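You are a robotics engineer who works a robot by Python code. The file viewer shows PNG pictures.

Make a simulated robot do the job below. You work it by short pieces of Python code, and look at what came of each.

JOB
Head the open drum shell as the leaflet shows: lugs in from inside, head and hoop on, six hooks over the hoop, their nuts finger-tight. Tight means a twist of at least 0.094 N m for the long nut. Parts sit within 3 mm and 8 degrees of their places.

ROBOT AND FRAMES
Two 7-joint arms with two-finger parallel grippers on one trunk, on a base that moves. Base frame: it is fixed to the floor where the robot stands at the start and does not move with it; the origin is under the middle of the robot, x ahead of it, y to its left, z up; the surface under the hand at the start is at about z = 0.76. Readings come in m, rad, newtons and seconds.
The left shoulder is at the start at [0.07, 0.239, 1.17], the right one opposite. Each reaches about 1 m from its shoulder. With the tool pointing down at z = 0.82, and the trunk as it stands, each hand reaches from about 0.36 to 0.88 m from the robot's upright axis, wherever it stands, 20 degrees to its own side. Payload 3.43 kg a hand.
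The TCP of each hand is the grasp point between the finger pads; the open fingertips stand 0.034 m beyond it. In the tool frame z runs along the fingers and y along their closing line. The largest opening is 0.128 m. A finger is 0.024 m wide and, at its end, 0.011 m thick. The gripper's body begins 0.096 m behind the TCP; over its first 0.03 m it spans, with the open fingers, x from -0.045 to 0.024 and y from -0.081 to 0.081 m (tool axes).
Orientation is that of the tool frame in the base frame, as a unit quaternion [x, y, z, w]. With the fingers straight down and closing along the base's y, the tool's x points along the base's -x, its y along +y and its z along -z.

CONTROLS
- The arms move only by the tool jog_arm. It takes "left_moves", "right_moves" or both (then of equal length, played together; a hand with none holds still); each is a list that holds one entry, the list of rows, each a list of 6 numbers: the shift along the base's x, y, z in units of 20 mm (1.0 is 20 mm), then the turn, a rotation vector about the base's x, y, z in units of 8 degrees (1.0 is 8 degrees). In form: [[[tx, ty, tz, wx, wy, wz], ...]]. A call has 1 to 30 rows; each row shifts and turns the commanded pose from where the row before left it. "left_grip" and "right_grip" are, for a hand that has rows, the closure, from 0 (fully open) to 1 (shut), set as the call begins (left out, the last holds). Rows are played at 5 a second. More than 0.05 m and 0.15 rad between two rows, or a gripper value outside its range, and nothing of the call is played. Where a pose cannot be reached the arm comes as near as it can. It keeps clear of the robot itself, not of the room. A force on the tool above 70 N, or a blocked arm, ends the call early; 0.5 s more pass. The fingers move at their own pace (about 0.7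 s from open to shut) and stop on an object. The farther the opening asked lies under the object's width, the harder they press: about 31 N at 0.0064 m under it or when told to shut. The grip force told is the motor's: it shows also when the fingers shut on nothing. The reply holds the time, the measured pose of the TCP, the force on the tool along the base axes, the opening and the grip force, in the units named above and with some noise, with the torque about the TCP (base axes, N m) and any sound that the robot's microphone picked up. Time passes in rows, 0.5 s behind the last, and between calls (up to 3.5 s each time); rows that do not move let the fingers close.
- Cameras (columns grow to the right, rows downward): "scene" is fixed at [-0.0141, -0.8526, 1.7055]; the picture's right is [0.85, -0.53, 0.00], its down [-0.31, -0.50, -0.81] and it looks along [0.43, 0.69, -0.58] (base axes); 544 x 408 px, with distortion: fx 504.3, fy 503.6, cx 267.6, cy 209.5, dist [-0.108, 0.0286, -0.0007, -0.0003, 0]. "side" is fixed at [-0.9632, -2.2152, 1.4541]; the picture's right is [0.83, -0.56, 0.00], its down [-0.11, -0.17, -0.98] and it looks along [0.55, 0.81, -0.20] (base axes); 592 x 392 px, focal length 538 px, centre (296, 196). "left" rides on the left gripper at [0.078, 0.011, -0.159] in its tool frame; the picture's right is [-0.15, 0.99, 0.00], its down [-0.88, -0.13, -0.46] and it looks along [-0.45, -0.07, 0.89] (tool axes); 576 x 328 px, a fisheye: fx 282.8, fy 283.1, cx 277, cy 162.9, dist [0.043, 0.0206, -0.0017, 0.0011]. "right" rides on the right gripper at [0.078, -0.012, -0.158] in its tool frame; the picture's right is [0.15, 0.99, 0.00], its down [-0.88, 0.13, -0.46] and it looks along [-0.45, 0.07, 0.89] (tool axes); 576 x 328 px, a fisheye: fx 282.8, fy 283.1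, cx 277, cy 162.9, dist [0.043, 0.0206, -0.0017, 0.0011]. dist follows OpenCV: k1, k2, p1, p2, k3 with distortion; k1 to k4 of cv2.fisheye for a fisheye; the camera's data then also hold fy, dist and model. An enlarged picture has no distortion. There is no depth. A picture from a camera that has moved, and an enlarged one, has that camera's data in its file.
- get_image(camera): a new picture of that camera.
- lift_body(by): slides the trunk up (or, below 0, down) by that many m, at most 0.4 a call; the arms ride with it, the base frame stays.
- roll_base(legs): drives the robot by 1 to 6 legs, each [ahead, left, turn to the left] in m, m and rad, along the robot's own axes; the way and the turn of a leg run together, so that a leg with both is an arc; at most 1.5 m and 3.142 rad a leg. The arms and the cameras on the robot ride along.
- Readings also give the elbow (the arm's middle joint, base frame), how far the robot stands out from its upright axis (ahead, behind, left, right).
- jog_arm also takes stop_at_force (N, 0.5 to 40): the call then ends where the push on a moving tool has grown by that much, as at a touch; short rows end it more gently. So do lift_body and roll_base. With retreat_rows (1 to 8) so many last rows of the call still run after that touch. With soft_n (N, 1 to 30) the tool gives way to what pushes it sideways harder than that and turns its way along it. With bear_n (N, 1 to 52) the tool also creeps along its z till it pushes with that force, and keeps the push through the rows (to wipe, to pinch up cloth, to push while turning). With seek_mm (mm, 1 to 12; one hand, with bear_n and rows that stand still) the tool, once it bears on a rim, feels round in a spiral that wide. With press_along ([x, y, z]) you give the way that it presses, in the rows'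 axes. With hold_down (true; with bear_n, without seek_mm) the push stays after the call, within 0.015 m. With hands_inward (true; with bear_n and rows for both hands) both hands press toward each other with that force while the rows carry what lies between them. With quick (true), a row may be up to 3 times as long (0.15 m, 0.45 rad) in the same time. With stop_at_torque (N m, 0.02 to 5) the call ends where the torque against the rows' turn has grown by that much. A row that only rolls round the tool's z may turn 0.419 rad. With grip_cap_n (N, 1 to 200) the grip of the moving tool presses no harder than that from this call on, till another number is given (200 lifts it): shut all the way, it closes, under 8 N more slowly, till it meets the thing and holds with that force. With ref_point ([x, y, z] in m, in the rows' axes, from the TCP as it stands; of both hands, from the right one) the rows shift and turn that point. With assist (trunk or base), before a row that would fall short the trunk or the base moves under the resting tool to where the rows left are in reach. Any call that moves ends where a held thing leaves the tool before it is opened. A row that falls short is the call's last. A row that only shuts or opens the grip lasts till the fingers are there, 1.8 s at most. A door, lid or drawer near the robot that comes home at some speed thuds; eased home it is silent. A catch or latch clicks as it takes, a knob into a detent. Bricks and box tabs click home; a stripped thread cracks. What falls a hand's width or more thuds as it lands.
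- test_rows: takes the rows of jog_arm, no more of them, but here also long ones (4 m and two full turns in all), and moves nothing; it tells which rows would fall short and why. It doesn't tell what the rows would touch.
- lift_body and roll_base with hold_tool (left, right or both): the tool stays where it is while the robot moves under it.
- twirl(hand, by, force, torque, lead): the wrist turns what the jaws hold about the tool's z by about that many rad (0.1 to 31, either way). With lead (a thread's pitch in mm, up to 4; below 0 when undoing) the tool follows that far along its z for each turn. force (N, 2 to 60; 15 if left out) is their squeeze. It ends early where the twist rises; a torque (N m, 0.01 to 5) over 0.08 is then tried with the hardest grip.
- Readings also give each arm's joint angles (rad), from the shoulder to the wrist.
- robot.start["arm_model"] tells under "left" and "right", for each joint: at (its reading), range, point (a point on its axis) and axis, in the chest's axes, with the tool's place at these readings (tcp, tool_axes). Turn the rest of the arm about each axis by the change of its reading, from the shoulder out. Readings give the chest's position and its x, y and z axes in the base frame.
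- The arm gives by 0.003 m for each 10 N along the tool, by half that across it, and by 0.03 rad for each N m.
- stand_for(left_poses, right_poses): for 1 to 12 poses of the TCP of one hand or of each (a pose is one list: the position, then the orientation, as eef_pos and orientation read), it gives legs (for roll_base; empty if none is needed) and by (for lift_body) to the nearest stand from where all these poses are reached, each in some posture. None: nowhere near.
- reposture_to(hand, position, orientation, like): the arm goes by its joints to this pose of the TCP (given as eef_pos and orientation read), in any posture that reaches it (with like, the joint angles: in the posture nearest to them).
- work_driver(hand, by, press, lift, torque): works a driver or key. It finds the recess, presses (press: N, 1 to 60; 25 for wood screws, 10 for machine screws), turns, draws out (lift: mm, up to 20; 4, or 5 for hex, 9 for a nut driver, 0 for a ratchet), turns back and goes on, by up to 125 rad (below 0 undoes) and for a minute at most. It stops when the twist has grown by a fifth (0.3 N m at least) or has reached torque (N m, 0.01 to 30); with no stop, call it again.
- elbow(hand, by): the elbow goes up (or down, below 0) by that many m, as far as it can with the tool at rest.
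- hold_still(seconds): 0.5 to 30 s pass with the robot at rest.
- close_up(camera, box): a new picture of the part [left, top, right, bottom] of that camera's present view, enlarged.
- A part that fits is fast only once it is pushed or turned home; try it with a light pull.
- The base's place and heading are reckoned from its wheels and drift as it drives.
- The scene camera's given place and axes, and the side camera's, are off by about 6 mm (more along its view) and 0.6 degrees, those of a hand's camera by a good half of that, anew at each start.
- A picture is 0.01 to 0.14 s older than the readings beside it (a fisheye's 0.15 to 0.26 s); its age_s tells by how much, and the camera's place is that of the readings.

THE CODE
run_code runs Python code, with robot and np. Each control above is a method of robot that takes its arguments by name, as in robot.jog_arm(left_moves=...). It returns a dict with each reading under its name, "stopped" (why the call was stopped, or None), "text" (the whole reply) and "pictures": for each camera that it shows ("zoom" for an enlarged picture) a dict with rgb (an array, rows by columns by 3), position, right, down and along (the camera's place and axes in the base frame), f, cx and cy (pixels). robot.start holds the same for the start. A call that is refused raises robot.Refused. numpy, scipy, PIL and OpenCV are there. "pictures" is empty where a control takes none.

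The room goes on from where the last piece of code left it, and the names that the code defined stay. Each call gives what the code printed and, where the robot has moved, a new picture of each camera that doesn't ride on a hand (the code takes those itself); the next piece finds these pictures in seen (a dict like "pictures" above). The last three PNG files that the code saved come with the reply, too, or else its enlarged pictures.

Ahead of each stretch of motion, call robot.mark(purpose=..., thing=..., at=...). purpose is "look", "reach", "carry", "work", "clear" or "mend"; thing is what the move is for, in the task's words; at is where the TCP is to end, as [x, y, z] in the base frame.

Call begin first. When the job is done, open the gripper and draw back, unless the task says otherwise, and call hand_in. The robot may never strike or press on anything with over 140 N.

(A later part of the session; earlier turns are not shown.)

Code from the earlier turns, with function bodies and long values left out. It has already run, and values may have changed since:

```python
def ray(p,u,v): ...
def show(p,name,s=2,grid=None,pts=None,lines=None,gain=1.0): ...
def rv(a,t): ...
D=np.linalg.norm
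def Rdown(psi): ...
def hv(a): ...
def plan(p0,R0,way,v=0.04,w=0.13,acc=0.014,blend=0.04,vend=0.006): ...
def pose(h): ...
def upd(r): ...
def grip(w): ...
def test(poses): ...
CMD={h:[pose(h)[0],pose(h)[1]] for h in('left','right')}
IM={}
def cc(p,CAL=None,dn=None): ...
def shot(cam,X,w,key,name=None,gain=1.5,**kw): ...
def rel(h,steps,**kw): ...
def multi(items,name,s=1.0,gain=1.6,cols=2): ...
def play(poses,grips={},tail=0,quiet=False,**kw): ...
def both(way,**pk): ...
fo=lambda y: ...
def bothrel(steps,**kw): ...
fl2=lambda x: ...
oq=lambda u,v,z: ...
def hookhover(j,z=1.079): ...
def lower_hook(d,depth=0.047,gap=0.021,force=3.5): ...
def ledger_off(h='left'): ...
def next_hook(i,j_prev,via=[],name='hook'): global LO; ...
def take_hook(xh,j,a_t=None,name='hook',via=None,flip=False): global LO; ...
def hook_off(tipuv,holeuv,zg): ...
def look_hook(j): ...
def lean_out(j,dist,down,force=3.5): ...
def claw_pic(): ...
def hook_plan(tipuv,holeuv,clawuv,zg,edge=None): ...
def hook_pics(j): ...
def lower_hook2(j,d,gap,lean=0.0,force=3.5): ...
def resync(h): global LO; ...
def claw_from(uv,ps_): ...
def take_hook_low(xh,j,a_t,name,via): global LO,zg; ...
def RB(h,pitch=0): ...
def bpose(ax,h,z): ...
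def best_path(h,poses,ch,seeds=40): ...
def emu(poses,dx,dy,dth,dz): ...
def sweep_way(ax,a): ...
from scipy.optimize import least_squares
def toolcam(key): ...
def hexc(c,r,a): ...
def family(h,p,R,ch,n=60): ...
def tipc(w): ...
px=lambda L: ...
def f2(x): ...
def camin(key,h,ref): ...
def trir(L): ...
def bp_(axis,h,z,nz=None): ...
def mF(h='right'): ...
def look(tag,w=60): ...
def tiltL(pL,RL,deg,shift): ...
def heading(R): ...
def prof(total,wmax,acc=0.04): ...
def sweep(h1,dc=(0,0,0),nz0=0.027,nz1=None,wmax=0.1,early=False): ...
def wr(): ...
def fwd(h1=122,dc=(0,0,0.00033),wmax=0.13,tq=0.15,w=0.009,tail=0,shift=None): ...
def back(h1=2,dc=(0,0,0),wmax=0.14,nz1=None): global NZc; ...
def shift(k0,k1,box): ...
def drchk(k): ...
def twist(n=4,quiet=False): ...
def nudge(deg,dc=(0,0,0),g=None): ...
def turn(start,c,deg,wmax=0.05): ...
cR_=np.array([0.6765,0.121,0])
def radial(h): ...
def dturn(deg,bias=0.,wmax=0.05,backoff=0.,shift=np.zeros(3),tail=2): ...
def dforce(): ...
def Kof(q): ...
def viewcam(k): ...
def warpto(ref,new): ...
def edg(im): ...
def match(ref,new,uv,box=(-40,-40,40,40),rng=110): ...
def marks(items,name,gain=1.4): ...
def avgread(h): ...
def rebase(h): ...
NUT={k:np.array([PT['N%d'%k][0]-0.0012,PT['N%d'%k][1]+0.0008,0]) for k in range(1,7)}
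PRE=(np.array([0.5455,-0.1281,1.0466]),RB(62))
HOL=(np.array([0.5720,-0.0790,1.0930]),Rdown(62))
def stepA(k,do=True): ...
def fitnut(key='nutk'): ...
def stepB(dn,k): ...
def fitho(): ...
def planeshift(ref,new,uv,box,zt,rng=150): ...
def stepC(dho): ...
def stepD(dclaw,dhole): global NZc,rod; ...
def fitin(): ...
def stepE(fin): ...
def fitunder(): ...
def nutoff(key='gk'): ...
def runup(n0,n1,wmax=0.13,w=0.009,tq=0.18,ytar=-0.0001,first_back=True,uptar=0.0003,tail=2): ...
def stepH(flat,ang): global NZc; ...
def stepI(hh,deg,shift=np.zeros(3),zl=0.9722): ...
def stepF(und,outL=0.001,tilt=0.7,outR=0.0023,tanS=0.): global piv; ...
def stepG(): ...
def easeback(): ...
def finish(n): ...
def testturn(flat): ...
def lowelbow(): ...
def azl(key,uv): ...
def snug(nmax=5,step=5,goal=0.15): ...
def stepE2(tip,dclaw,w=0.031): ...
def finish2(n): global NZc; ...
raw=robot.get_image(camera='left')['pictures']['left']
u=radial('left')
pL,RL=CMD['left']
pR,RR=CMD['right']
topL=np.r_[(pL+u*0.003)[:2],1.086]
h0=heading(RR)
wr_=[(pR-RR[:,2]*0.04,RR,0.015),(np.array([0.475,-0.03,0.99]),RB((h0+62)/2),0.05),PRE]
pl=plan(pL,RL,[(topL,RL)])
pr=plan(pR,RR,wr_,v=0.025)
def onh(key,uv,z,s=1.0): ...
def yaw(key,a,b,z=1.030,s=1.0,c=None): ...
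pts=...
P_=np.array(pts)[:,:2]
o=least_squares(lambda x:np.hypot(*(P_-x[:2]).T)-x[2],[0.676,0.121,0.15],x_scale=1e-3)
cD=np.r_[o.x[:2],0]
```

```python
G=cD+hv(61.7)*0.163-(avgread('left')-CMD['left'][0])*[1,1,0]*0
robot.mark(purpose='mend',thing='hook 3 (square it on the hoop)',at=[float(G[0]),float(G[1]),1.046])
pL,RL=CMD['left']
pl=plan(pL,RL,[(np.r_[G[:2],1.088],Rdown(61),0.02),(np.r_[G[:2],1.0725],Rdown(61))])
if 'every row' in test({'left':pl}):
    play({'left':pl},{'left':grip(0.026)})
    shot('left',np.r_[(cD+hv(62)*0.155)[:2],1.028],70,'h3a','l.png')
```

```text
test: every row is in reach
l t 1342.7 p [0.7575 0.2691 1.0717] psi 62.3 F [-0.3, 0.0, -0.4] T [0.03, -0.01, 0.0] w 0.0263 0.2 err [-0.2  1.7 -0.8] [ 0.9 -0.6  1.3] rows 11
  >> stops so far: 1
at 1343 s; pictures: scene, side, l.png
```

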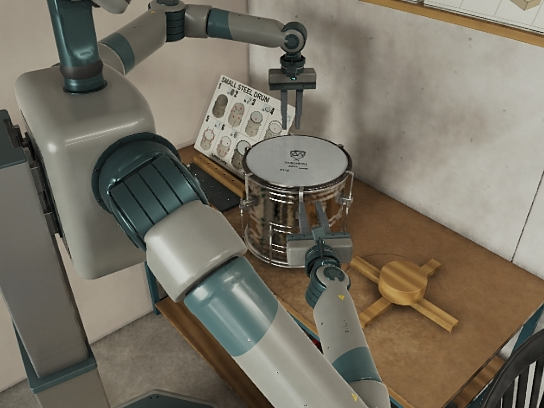

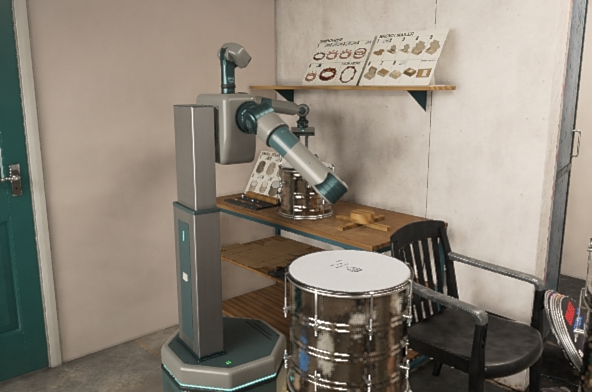

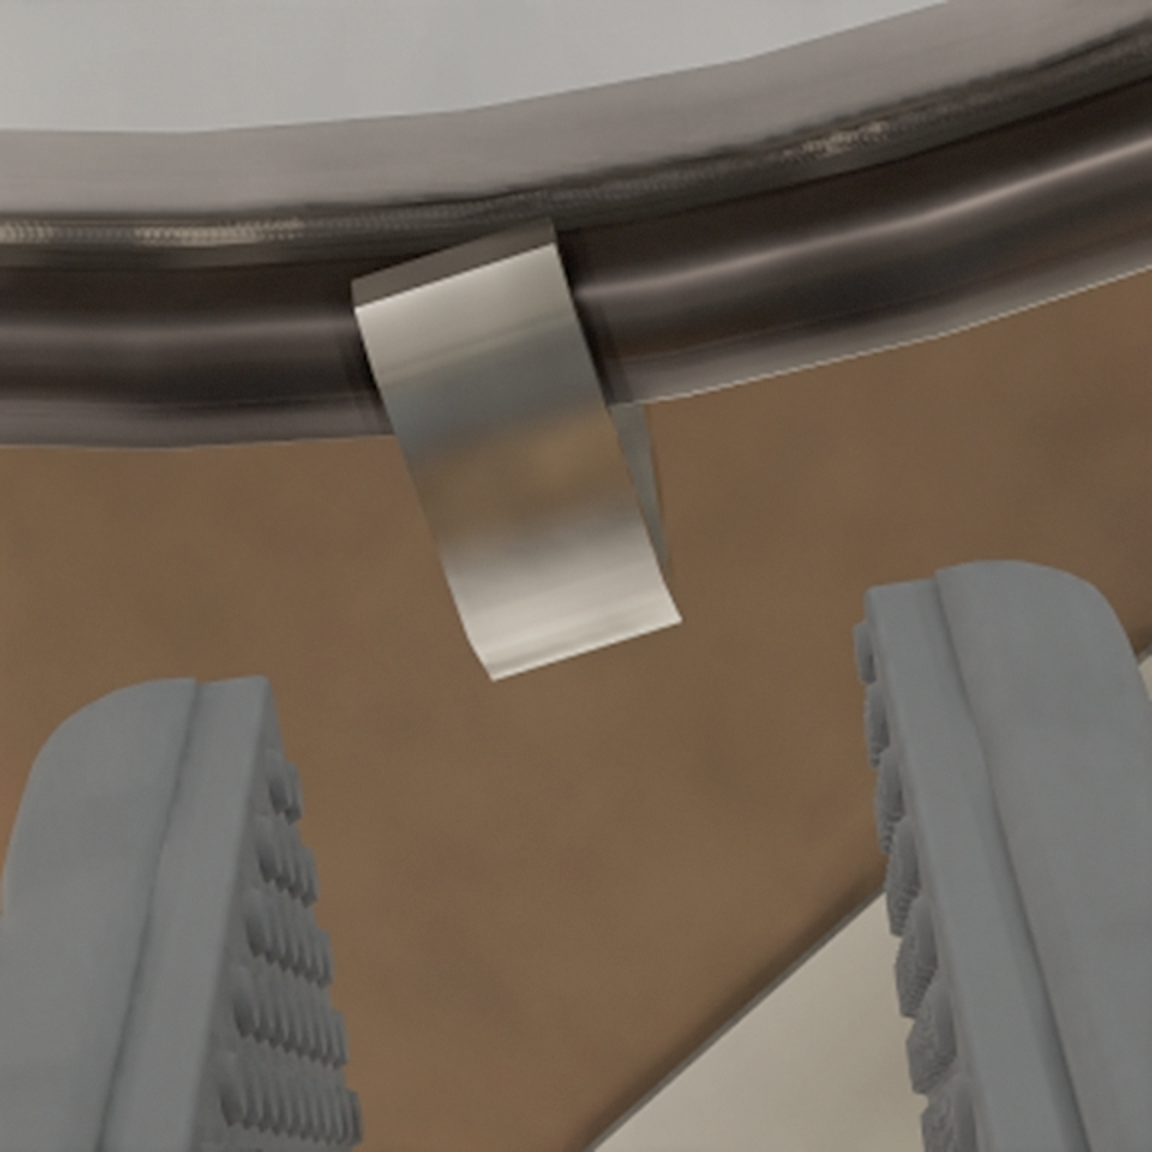

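```python
def intool(key,uv,z,s=2):
    X=onh(key,uv,z,s);return IM[key]['R'].T@(X-IM[key]['tcp'])
yaw('h3a',(493,681),(682,621),1.029,2);yaw('h3a',(357,308),(556,244),1.027,2)
for nm,uv,z in(('shank top',(587,651),1.029),('claw end',(456,276),1.027),('hoop edge',(500,423),1.021),('tipL',(265,677),1.0717-0.034),('tipR',(870,587),1.0717-0.034)):
    print(nm,(intool('h3a',uv,z)*1e3).round(1))
print(IM['h3a']['tcp'],CMD['left'][0],pose('left')[0])
# reference: the pinch at the working place
print('ref pinch', IM['pl5']['tcp'])
```

```text
h3a width 9.7 ang 62.0 R 157.5 yaw(ccw) 10.3
h3a width 9.9 ang 60.4 R 138.9 yaw(ccw) 11.3
shank top [ 7.4  0.5 43.4]
claw end [26.1 -3.  45.1]
hoop edge [17.1 -2.3 51.2]
tipL [ 11.3 -14.2  34.6]
tipR [11.5 14.2 34.6]
[0.758  0.2686 1.0725] [0.7577 0.2674 1.0725] [0.7575 0.2691 1.0717]
ref pinch [ 0.598  -0.0217  1.0437]
at 1343 s; pictures: none, as the robot has not moved
```

```python
pL,RL=CMD['left'];d=RL@np.array([0.0031,0.0,0]);d[2]=0
r=play({'left':[(pL+d*min(1,t*2.5)+[0,0,-0.0275*t],RL) for t in(0.2,0.5,0.8,0.95,1)]},stop_at_force=5,quiet=True)
print(r['stopped'])
if not r['stopped']:
    play({'left':[tuple(CMD['left'])]},{'left':1.0},tail=1)
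shot('left',np.r_[(cD+hv(62)*0.15)[:2],1.028],70,'h3b','l.png')
```

```text
None
l t 1345.2 p [0.7552 0.2652 1.0447] psi 62.7 F [1.14, -0.7, 0.52] T [0.01, 0.03, 0.24] w 0.0096 31.4 err [-1.   0.5 -0.3] [ 0.9 -0.4  1.7] rows 2
  >> stops so far: 1
at 1345 s; pictures: scene, side, l.png
```

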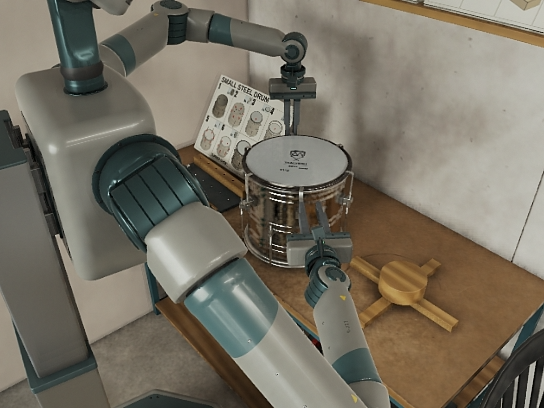

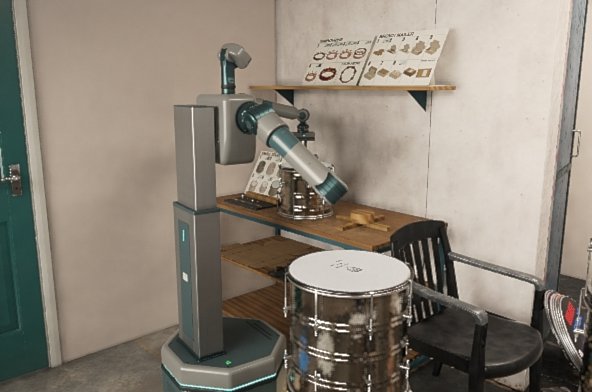

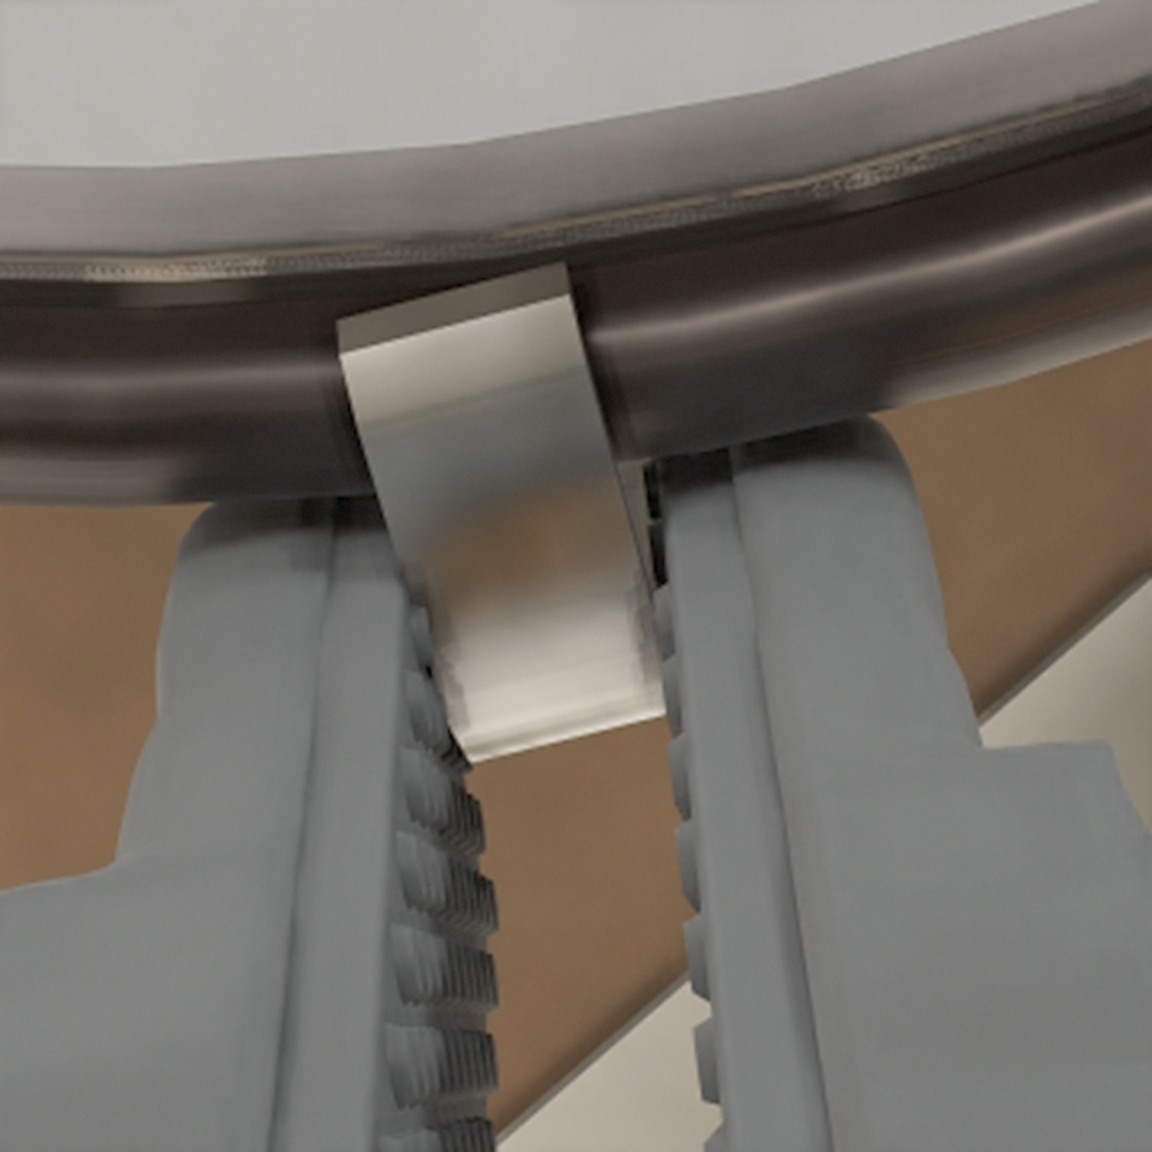

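```python
yaw('h3b',(341,355),(570,295),1.027,2)
pL,RL=CMD['left'];pv=pL+RL[:,0]*0.006
P=[(pv+rv([0,0,1],np.radians(-a))@(pL-pv),rv([0,0,1],np.radians(-a))@RL) for a in(1,2.8,4.6,5.7,6)]
r=play({'left':P},tail=2)
shot('left',np.r_[(cD+hv(62)*0.15)[:2],1.028],70,'h3c','l.png')
```

```text
h3b width 9.9 ang 60.6 R 138.0 yaw(ccw) 8.6
l t 1346.7 p [0.7579 0.2642 1.0451] psi 57.4 F [4.03, -0.22, 1.91] T [0.01, 0.05, 0.44] w 0.0102 30.5 err [ 1.2 -0.2  0.1] [ 0.9 -0.4  2.4] rows 7
  >> stops so far: 1
at 1347 s; pictures: scene, side, l.png
```

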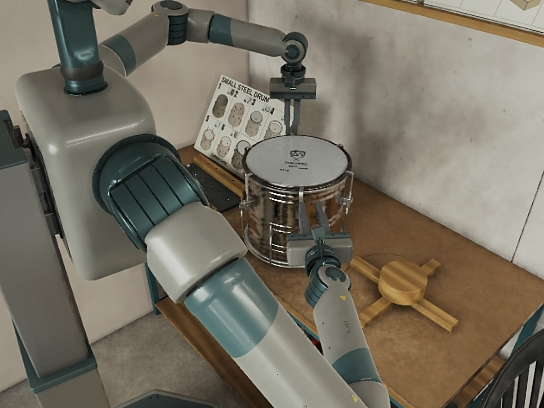

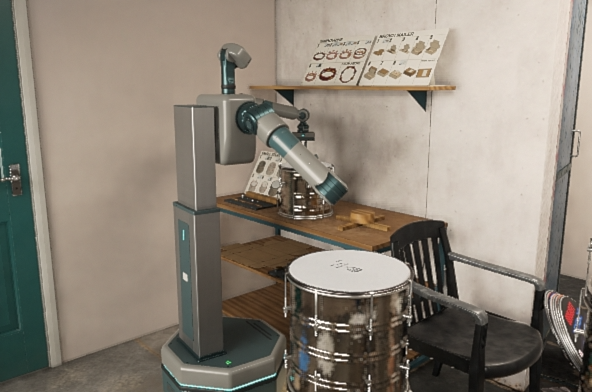

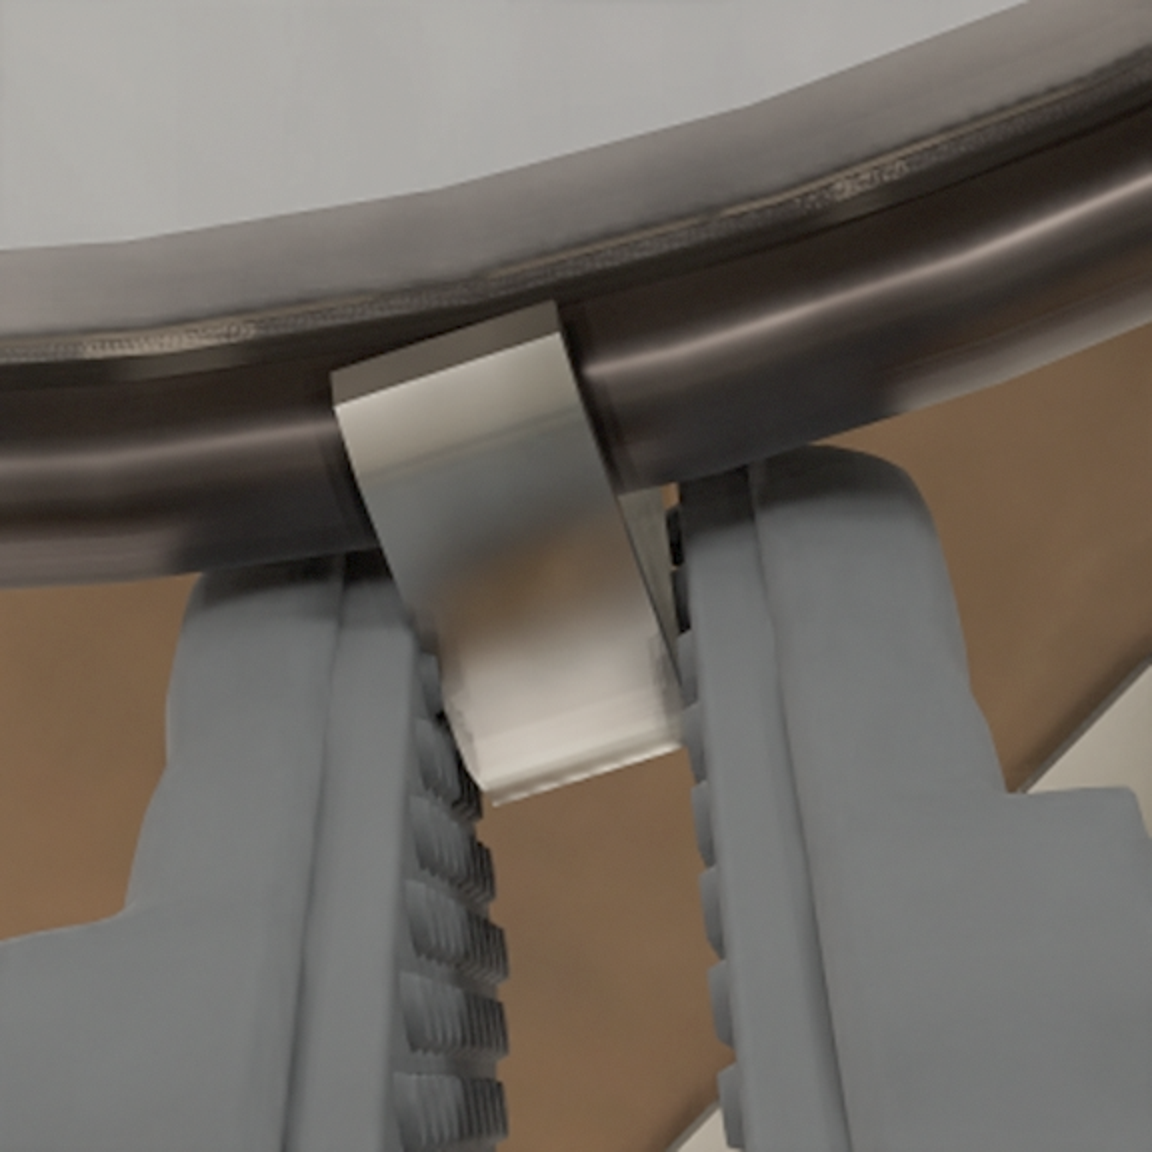

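```python
yaw('h3c',(334,406),(560,333),1.027,2)
for i in range(2):
    r=upd(robot.hold_still(seconds=1.0));print(r['clock'],mF('left'),r['left_ft_torque'],r['left_gripper_width'])
shot('left',np.r_[(cD+hv(62)*0.15)[:2],1.028],70,'h3d','l.png')
print(r['text'][-250:])
```

```text
h3c width 10.0 ang 60.7 R 139.8 yaw(ccw) 6.4
1347.7 [ 4.32 -0.43  1.93] [0.05, -0.03, 0.26] 0.0102
1348.7 [ 4.46 -0.6   1.72] [0.0, -0.05, 0.27] 0.0102
, up): [-0.794, 0.146]
robot x, y, heading: [0.0815, -0.0568, -0.002]
stands out: [0.744, 0.299, 0.596, 0.652]
chest position: [0.0857, -0.0594, 1.313]
chest axes: [[1.0, 0.0008, -0.004], [-0.0008, 1.0, 0.0001], [0.004, -0.0001, 1.0]]
stops so far: 1
at 1349 s; pictures: scene, side, l.png
```

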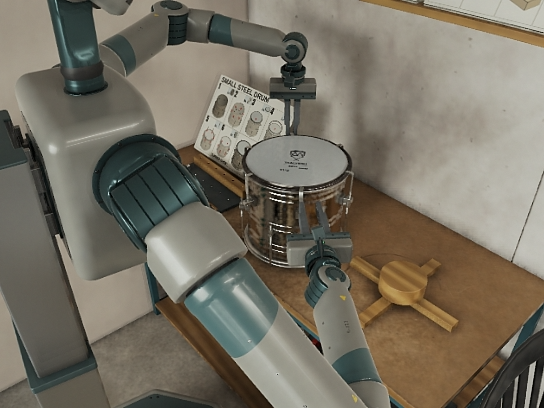

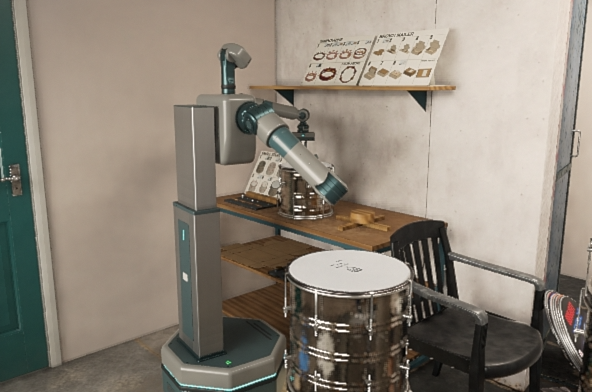

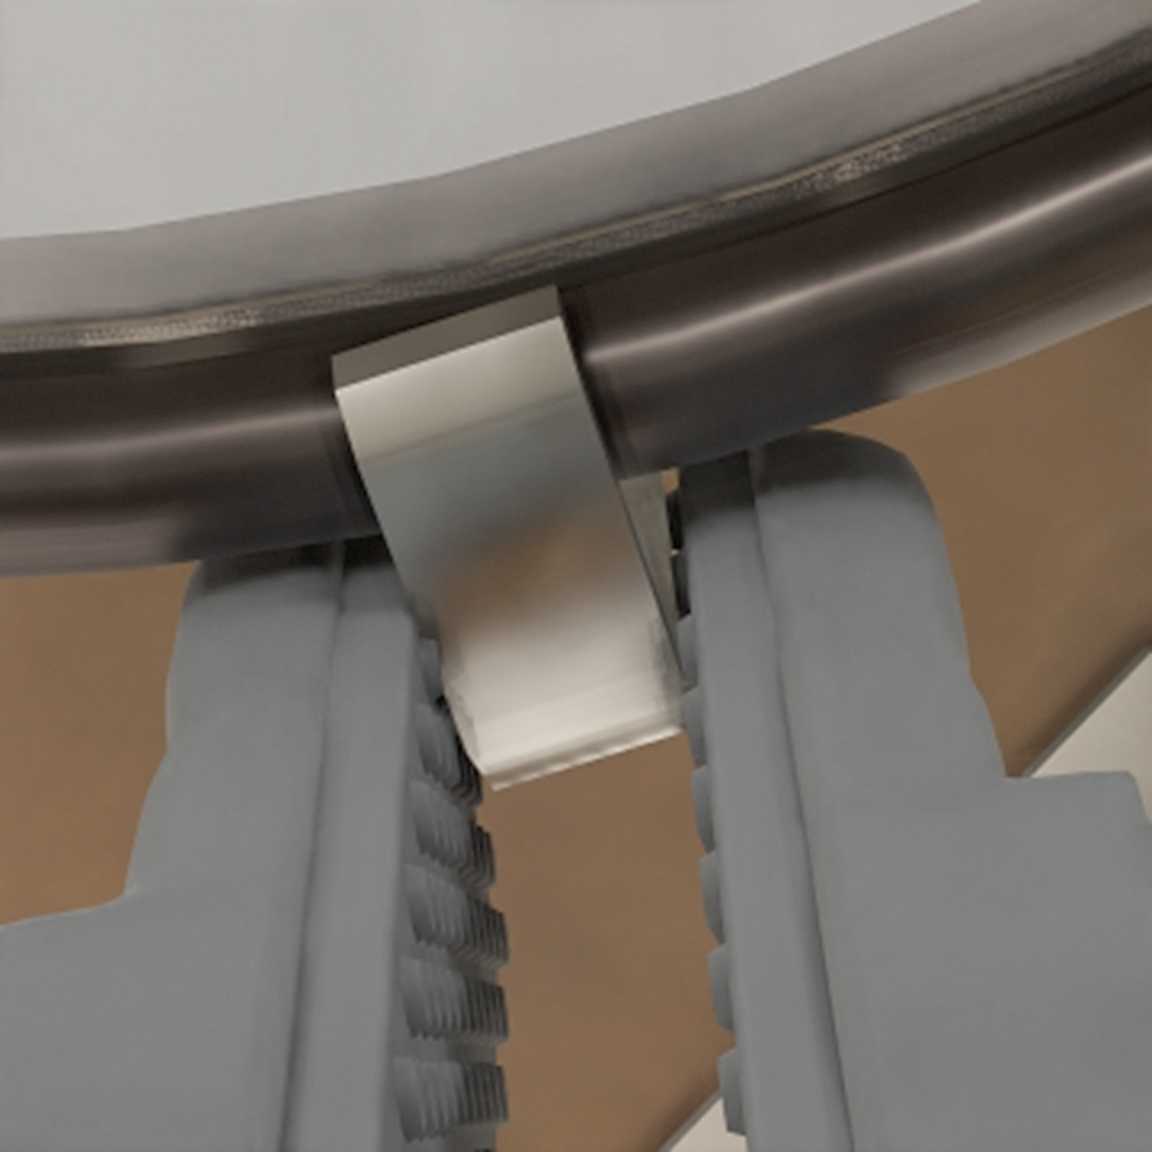

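```python
pL,RL=CMD['left'];pv=pL+RL[:,0]*0.018;sy=-RL[:,1]*0.0018;sy[2]=0
P=[(pv+sy*t+rv([0,0,1],np.radians(-3*t))@(pL-pv),rv([0,0,1],np.radians(-3*t))@RL) for t in(0.2,0.5,0.8,1)]
r=play({'left':P},tail=2)
shot('left',np.r_[(cD+hv(62)*0.15)[:2],1.028],70,'h3e','l.png')
```

```text
l t 1350.0 p [0.7559 0.2646 1.0448] psi 54.2 F [1.69, 2.17, 2.47] T [0.04, 0.04, 0.35] w 0.0108 31.0 err [-3.1  1.8 -0.2] [ 1.1 -0.2  2.2] rows 6
  >> stops so far: 1
at 1350 s; pictures: scene, side, l.png
```

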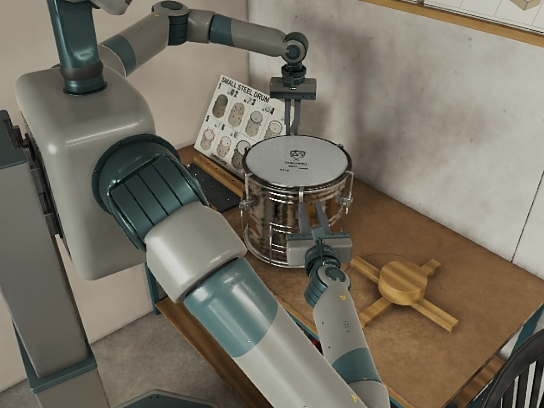

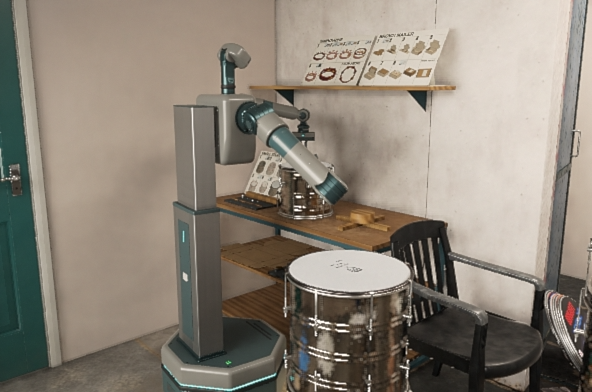

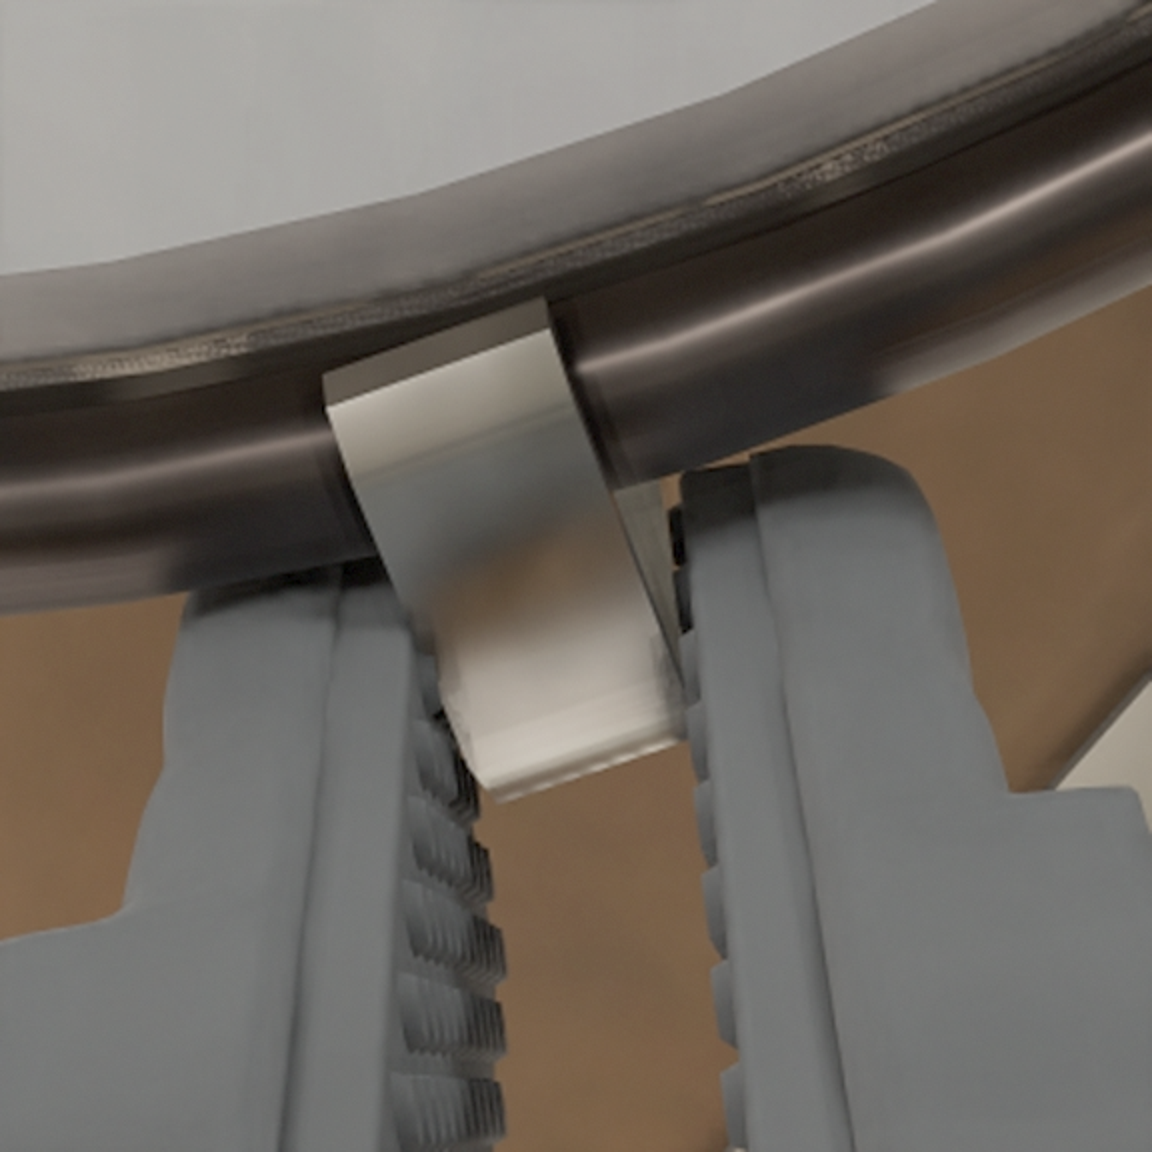

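```python
yaw('h3e',(327,408),(550,328),1.027,2)
pL,RL=CMD['left'];o_=hv(60)*0.003
robot.mark(purpose='clear',thing='hook 3',at=[float(v) for v in pL+o_+[0,0,0.03]])
P=[(pL+o_*0.4,RL),(pL+o_,RL),(pL+o_+[0,0,0.008],RL),(pL+o_+[0,0,0.02],RL),(pL+o_+[0,0,0.029],RL)]
r=play({'left':P},{'left':grip(0.02)})
shot('left',np.r_[(cD+hv(62)*0.15)[:2],1.028],70,'h3f','l.png')
```

```text
h3e width 10.0 ang 60.8 R 139.3 yaw(ccw) 4.9
l t 1351.8 p [0.7586 0.2661 1.0742] psi 53.6 F [0.7, 0.3, 0.1] T [-0.01, -0.03, 0.01] w 0.0199 0.1 err [-1.9  0.7  0.2] [ 0.7 -0.7  1.6] rows 5
  >> stops so far: 1
at 1352 s; pictures: scene, side, l.png
```

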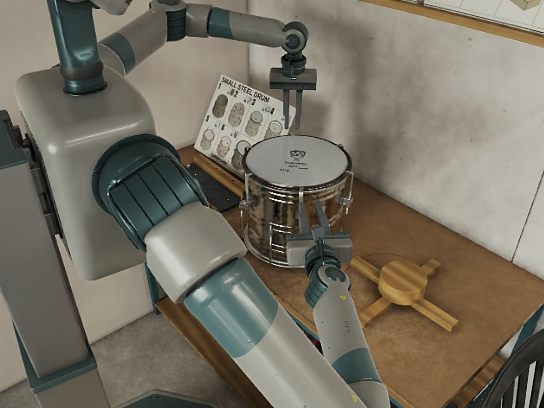

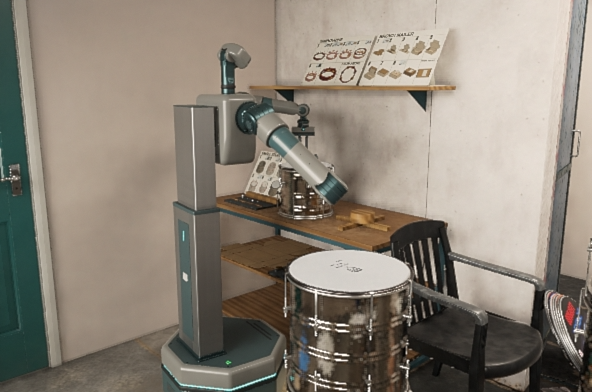

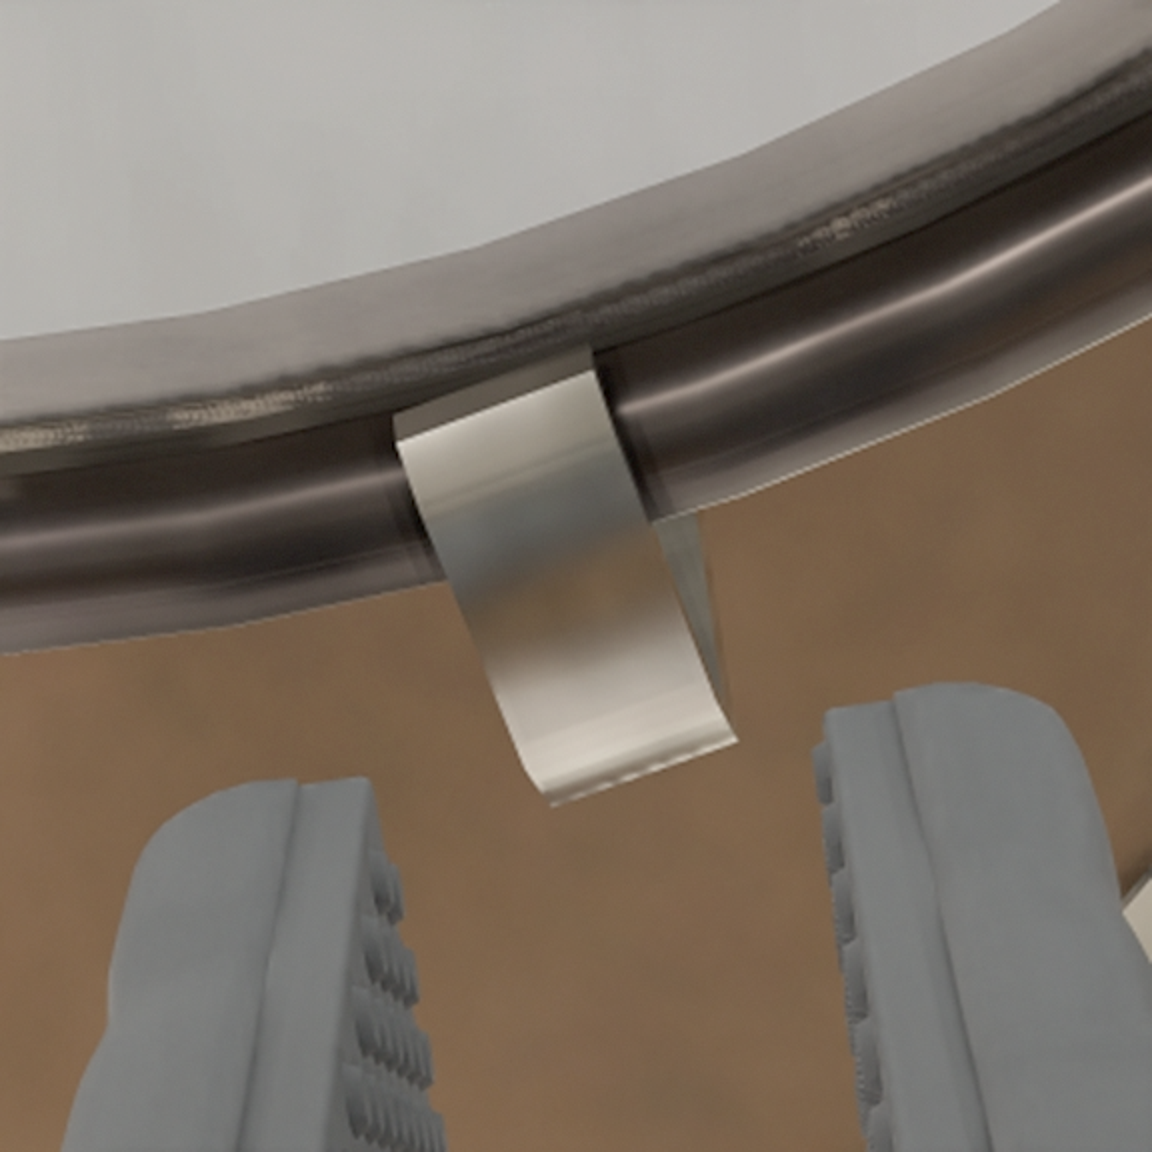

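```python
yaw('h3f',(399,444),(594,370),1.027,2);yaw('h3f',(552,805),(738,740),1.029,2)
shot('left',np.r_[(cD+hv(121.5)*0.152)[:2],1.028],56,'hy4','l.png',gain=1.3)
show(IM['hy4']['raw'],'a.png',gain=1.4)
shot('right',np.r_[(cD+hv(181.5)*0.152)[:2],1.02],70,'hy5r','r.png',gain=1.3)
print(NUT[1])
```

```text
h3f width 10.0 ang 61.5 R 140.4 yaw(ccw) 4.4
h3f width 9.7 ang 62.2 R 159.3 yaw(ccw) 3.0
[0.566  0.6307 0.    ]
at 1352 s; pictures: l.png, a.png, r.png
```

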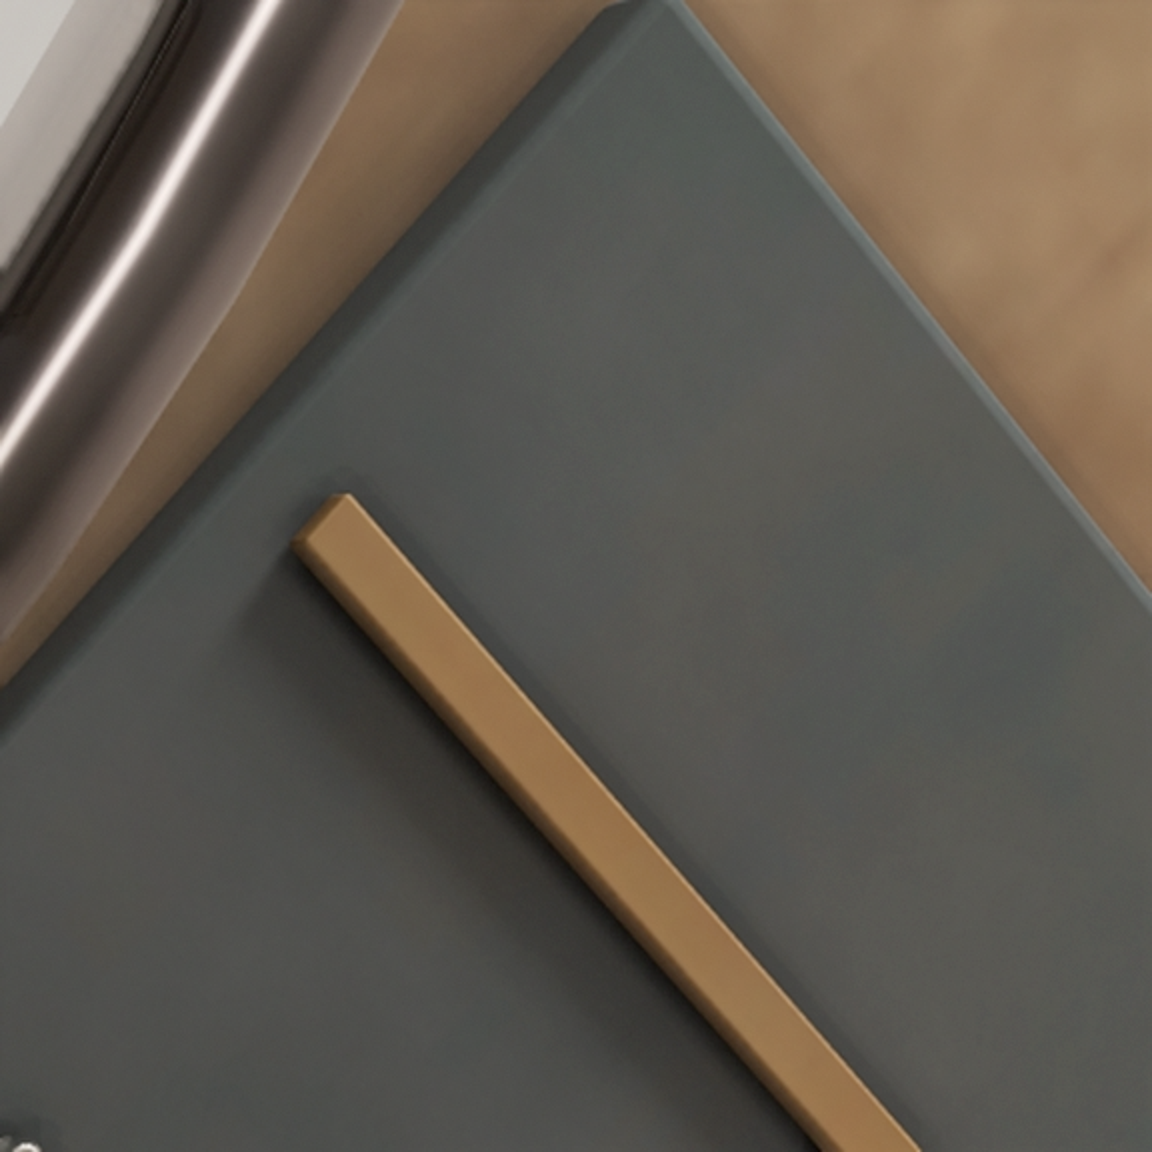

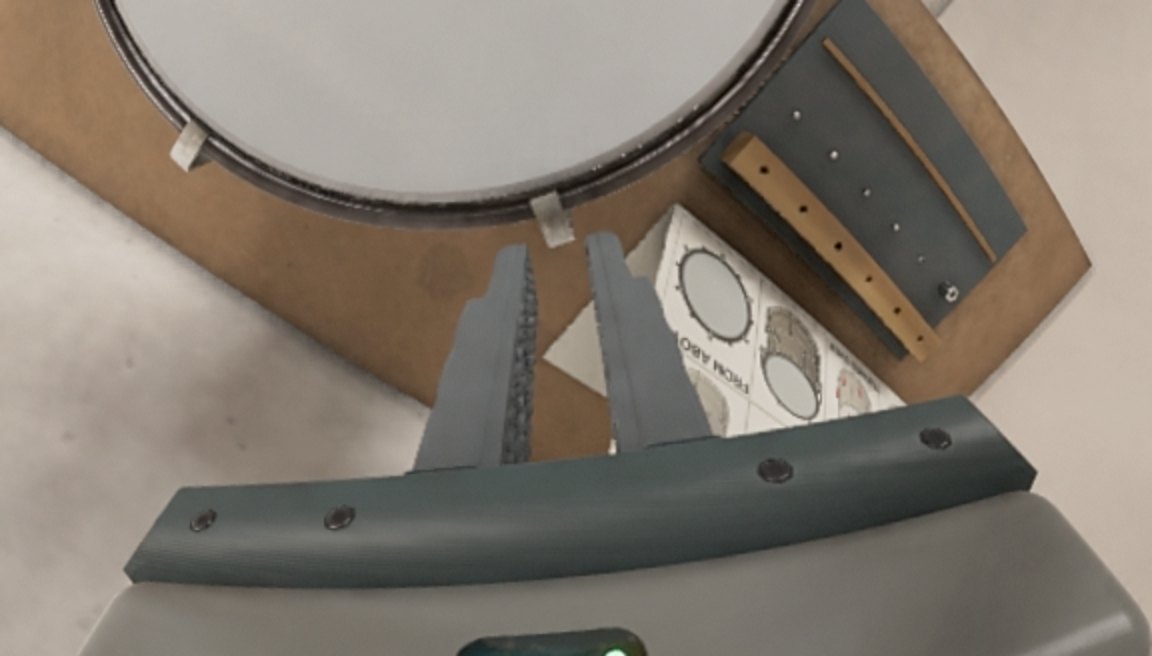

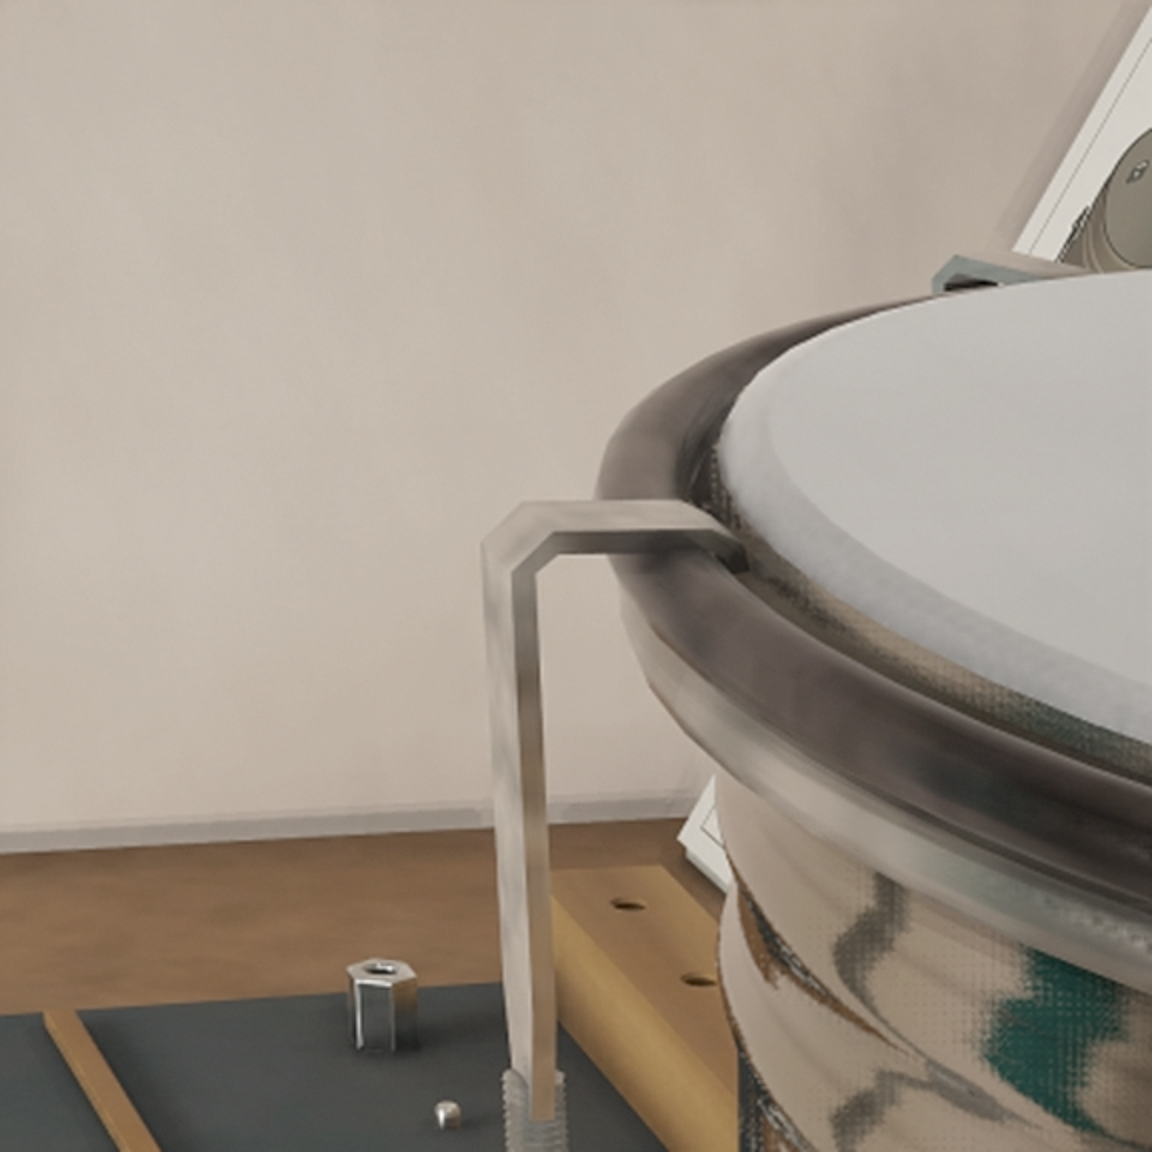

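```python
n=NUT[1];rebase('left');pL,RL=CMD['left']
wl=[(np.r_[(pL+[-0.012,0.015,0])[:2],1.088],Rdown(48),0.012),(np.r_[(n+[0.03,-0.05,0])[:2],1.085],Rdown(-20),0.05),(np.r_[n[:2],0.985],Rdown(-23),0.03),(np.r_[n[:2],0.8445],Rdown(-23))]
pl=plan(pL,RL,wl)
if 'every row' in test({'left':pl}):
    robot.mark(purpose='reach',thing='last long nut',at=[float(n[0]),float(n[1]),0.816])
    play({'left':pl},{'left':grip(0.028)})
    shot('left',np.r_[n[:2],0.789],96,'nutk');dn,s=fitnut();print(dn,s)
```

```text
test: every row is in reach
l t 1356.8 p [0.5673 0.6294 0.8436] psi -21.6 F [0.2, 0.0, -0.3] T [-0.01, -0.01, 0.01] w 0.0276 0.1 err [ 1.3 -1.3 -0.9] [-0.5 -0.7  1.4] rows 19
  >> stops so far: 1
nut shift in tool [1.4377 0.6711 0.    ] score 0.81
[0.0014 0.0007 0.    ] 0.8055386543273926
at 1357 s; pictures: scene, side, l.png
```

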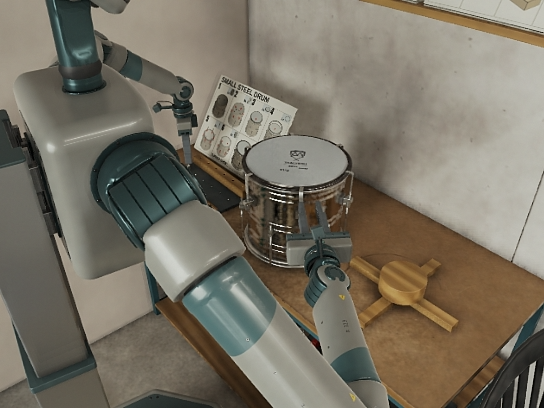

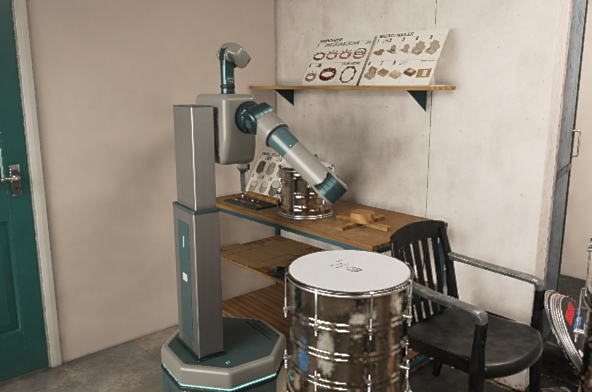

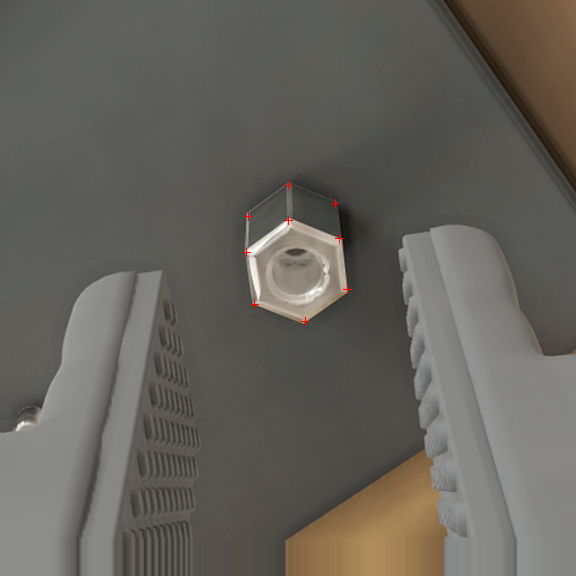

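```python
lowelbow()
d=CMD['left'][1]@np.array([dn[0],dn[1],0]);dz=np.array([0,0,-0.0285])
rel('left',[d*0.7+dz*0.35,d+dz*0.7,d+dz*0.92,d+dz],quiet=True)
r=play({'left':[tuple(CMD['left'])]},{'left':1.0})
if 0.0112<r['left_gripper_width']<0.013:
    pL,RL=CMD['left']
    MID=(np.array([0.585,0.195,1.104]),Rdown(12))
    wl=[(np.r_[pL[:2],0.90],RL,0.04),(np.array([0.585,0.37,1.105]),Rdown(-12),0.06),MID]
    pl=plan(pL,RL,wl)
    if 'every row' in test({'left':pl+[HOL]}):
        robot.mark(purpose='carry',thing='long nut (to the right hand)',at=[float(v) for v in HOL[0]])
        play({'left':pl})
        for k,a in((4,121.5),(5,181.5)):
            shot('left',np.r_[(cD+hv(a)*0.152)[:2],1.028],56,'hy%d'%k)
        show(cc(IM['hy4']),'l.png',gain=1.3);show(cc(IM['hy5']),'a.png',gain=1.3);show(IM['hy4']['raw'],'b.png',gain=1.3)
```

```text
J [0.365, 0.944, -1.005, 2.283, -0.464, -0.061, -1.906] 1.0654
l t 1358.5 p [0.5667 0.6315 0.8154] psi -21.6 F [-0.18, -0.01, -0.36] T [0.02, 0.0, -0.03] w 0.0125 31.1 err [ 1.8 -0.4 -0.6] [-0.6 -0.6  1.4] rows 1
  >> stops so far: 1
test: every row is in reach
l t 1363.2 p [0.5857 0.1945 1.1027] psi 13.2 F [-0.8, -0.4, -0.4] T [0.02, -0.01, 0.02] w 0.0125 31.1 err [ 0.7 -0.5 -1.3] [ 0.1 -0.6  1.2] rows 17
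  >> stops so far: 1
at 1363 s; pictures: scene, side, l.png, a.png, b.png
```

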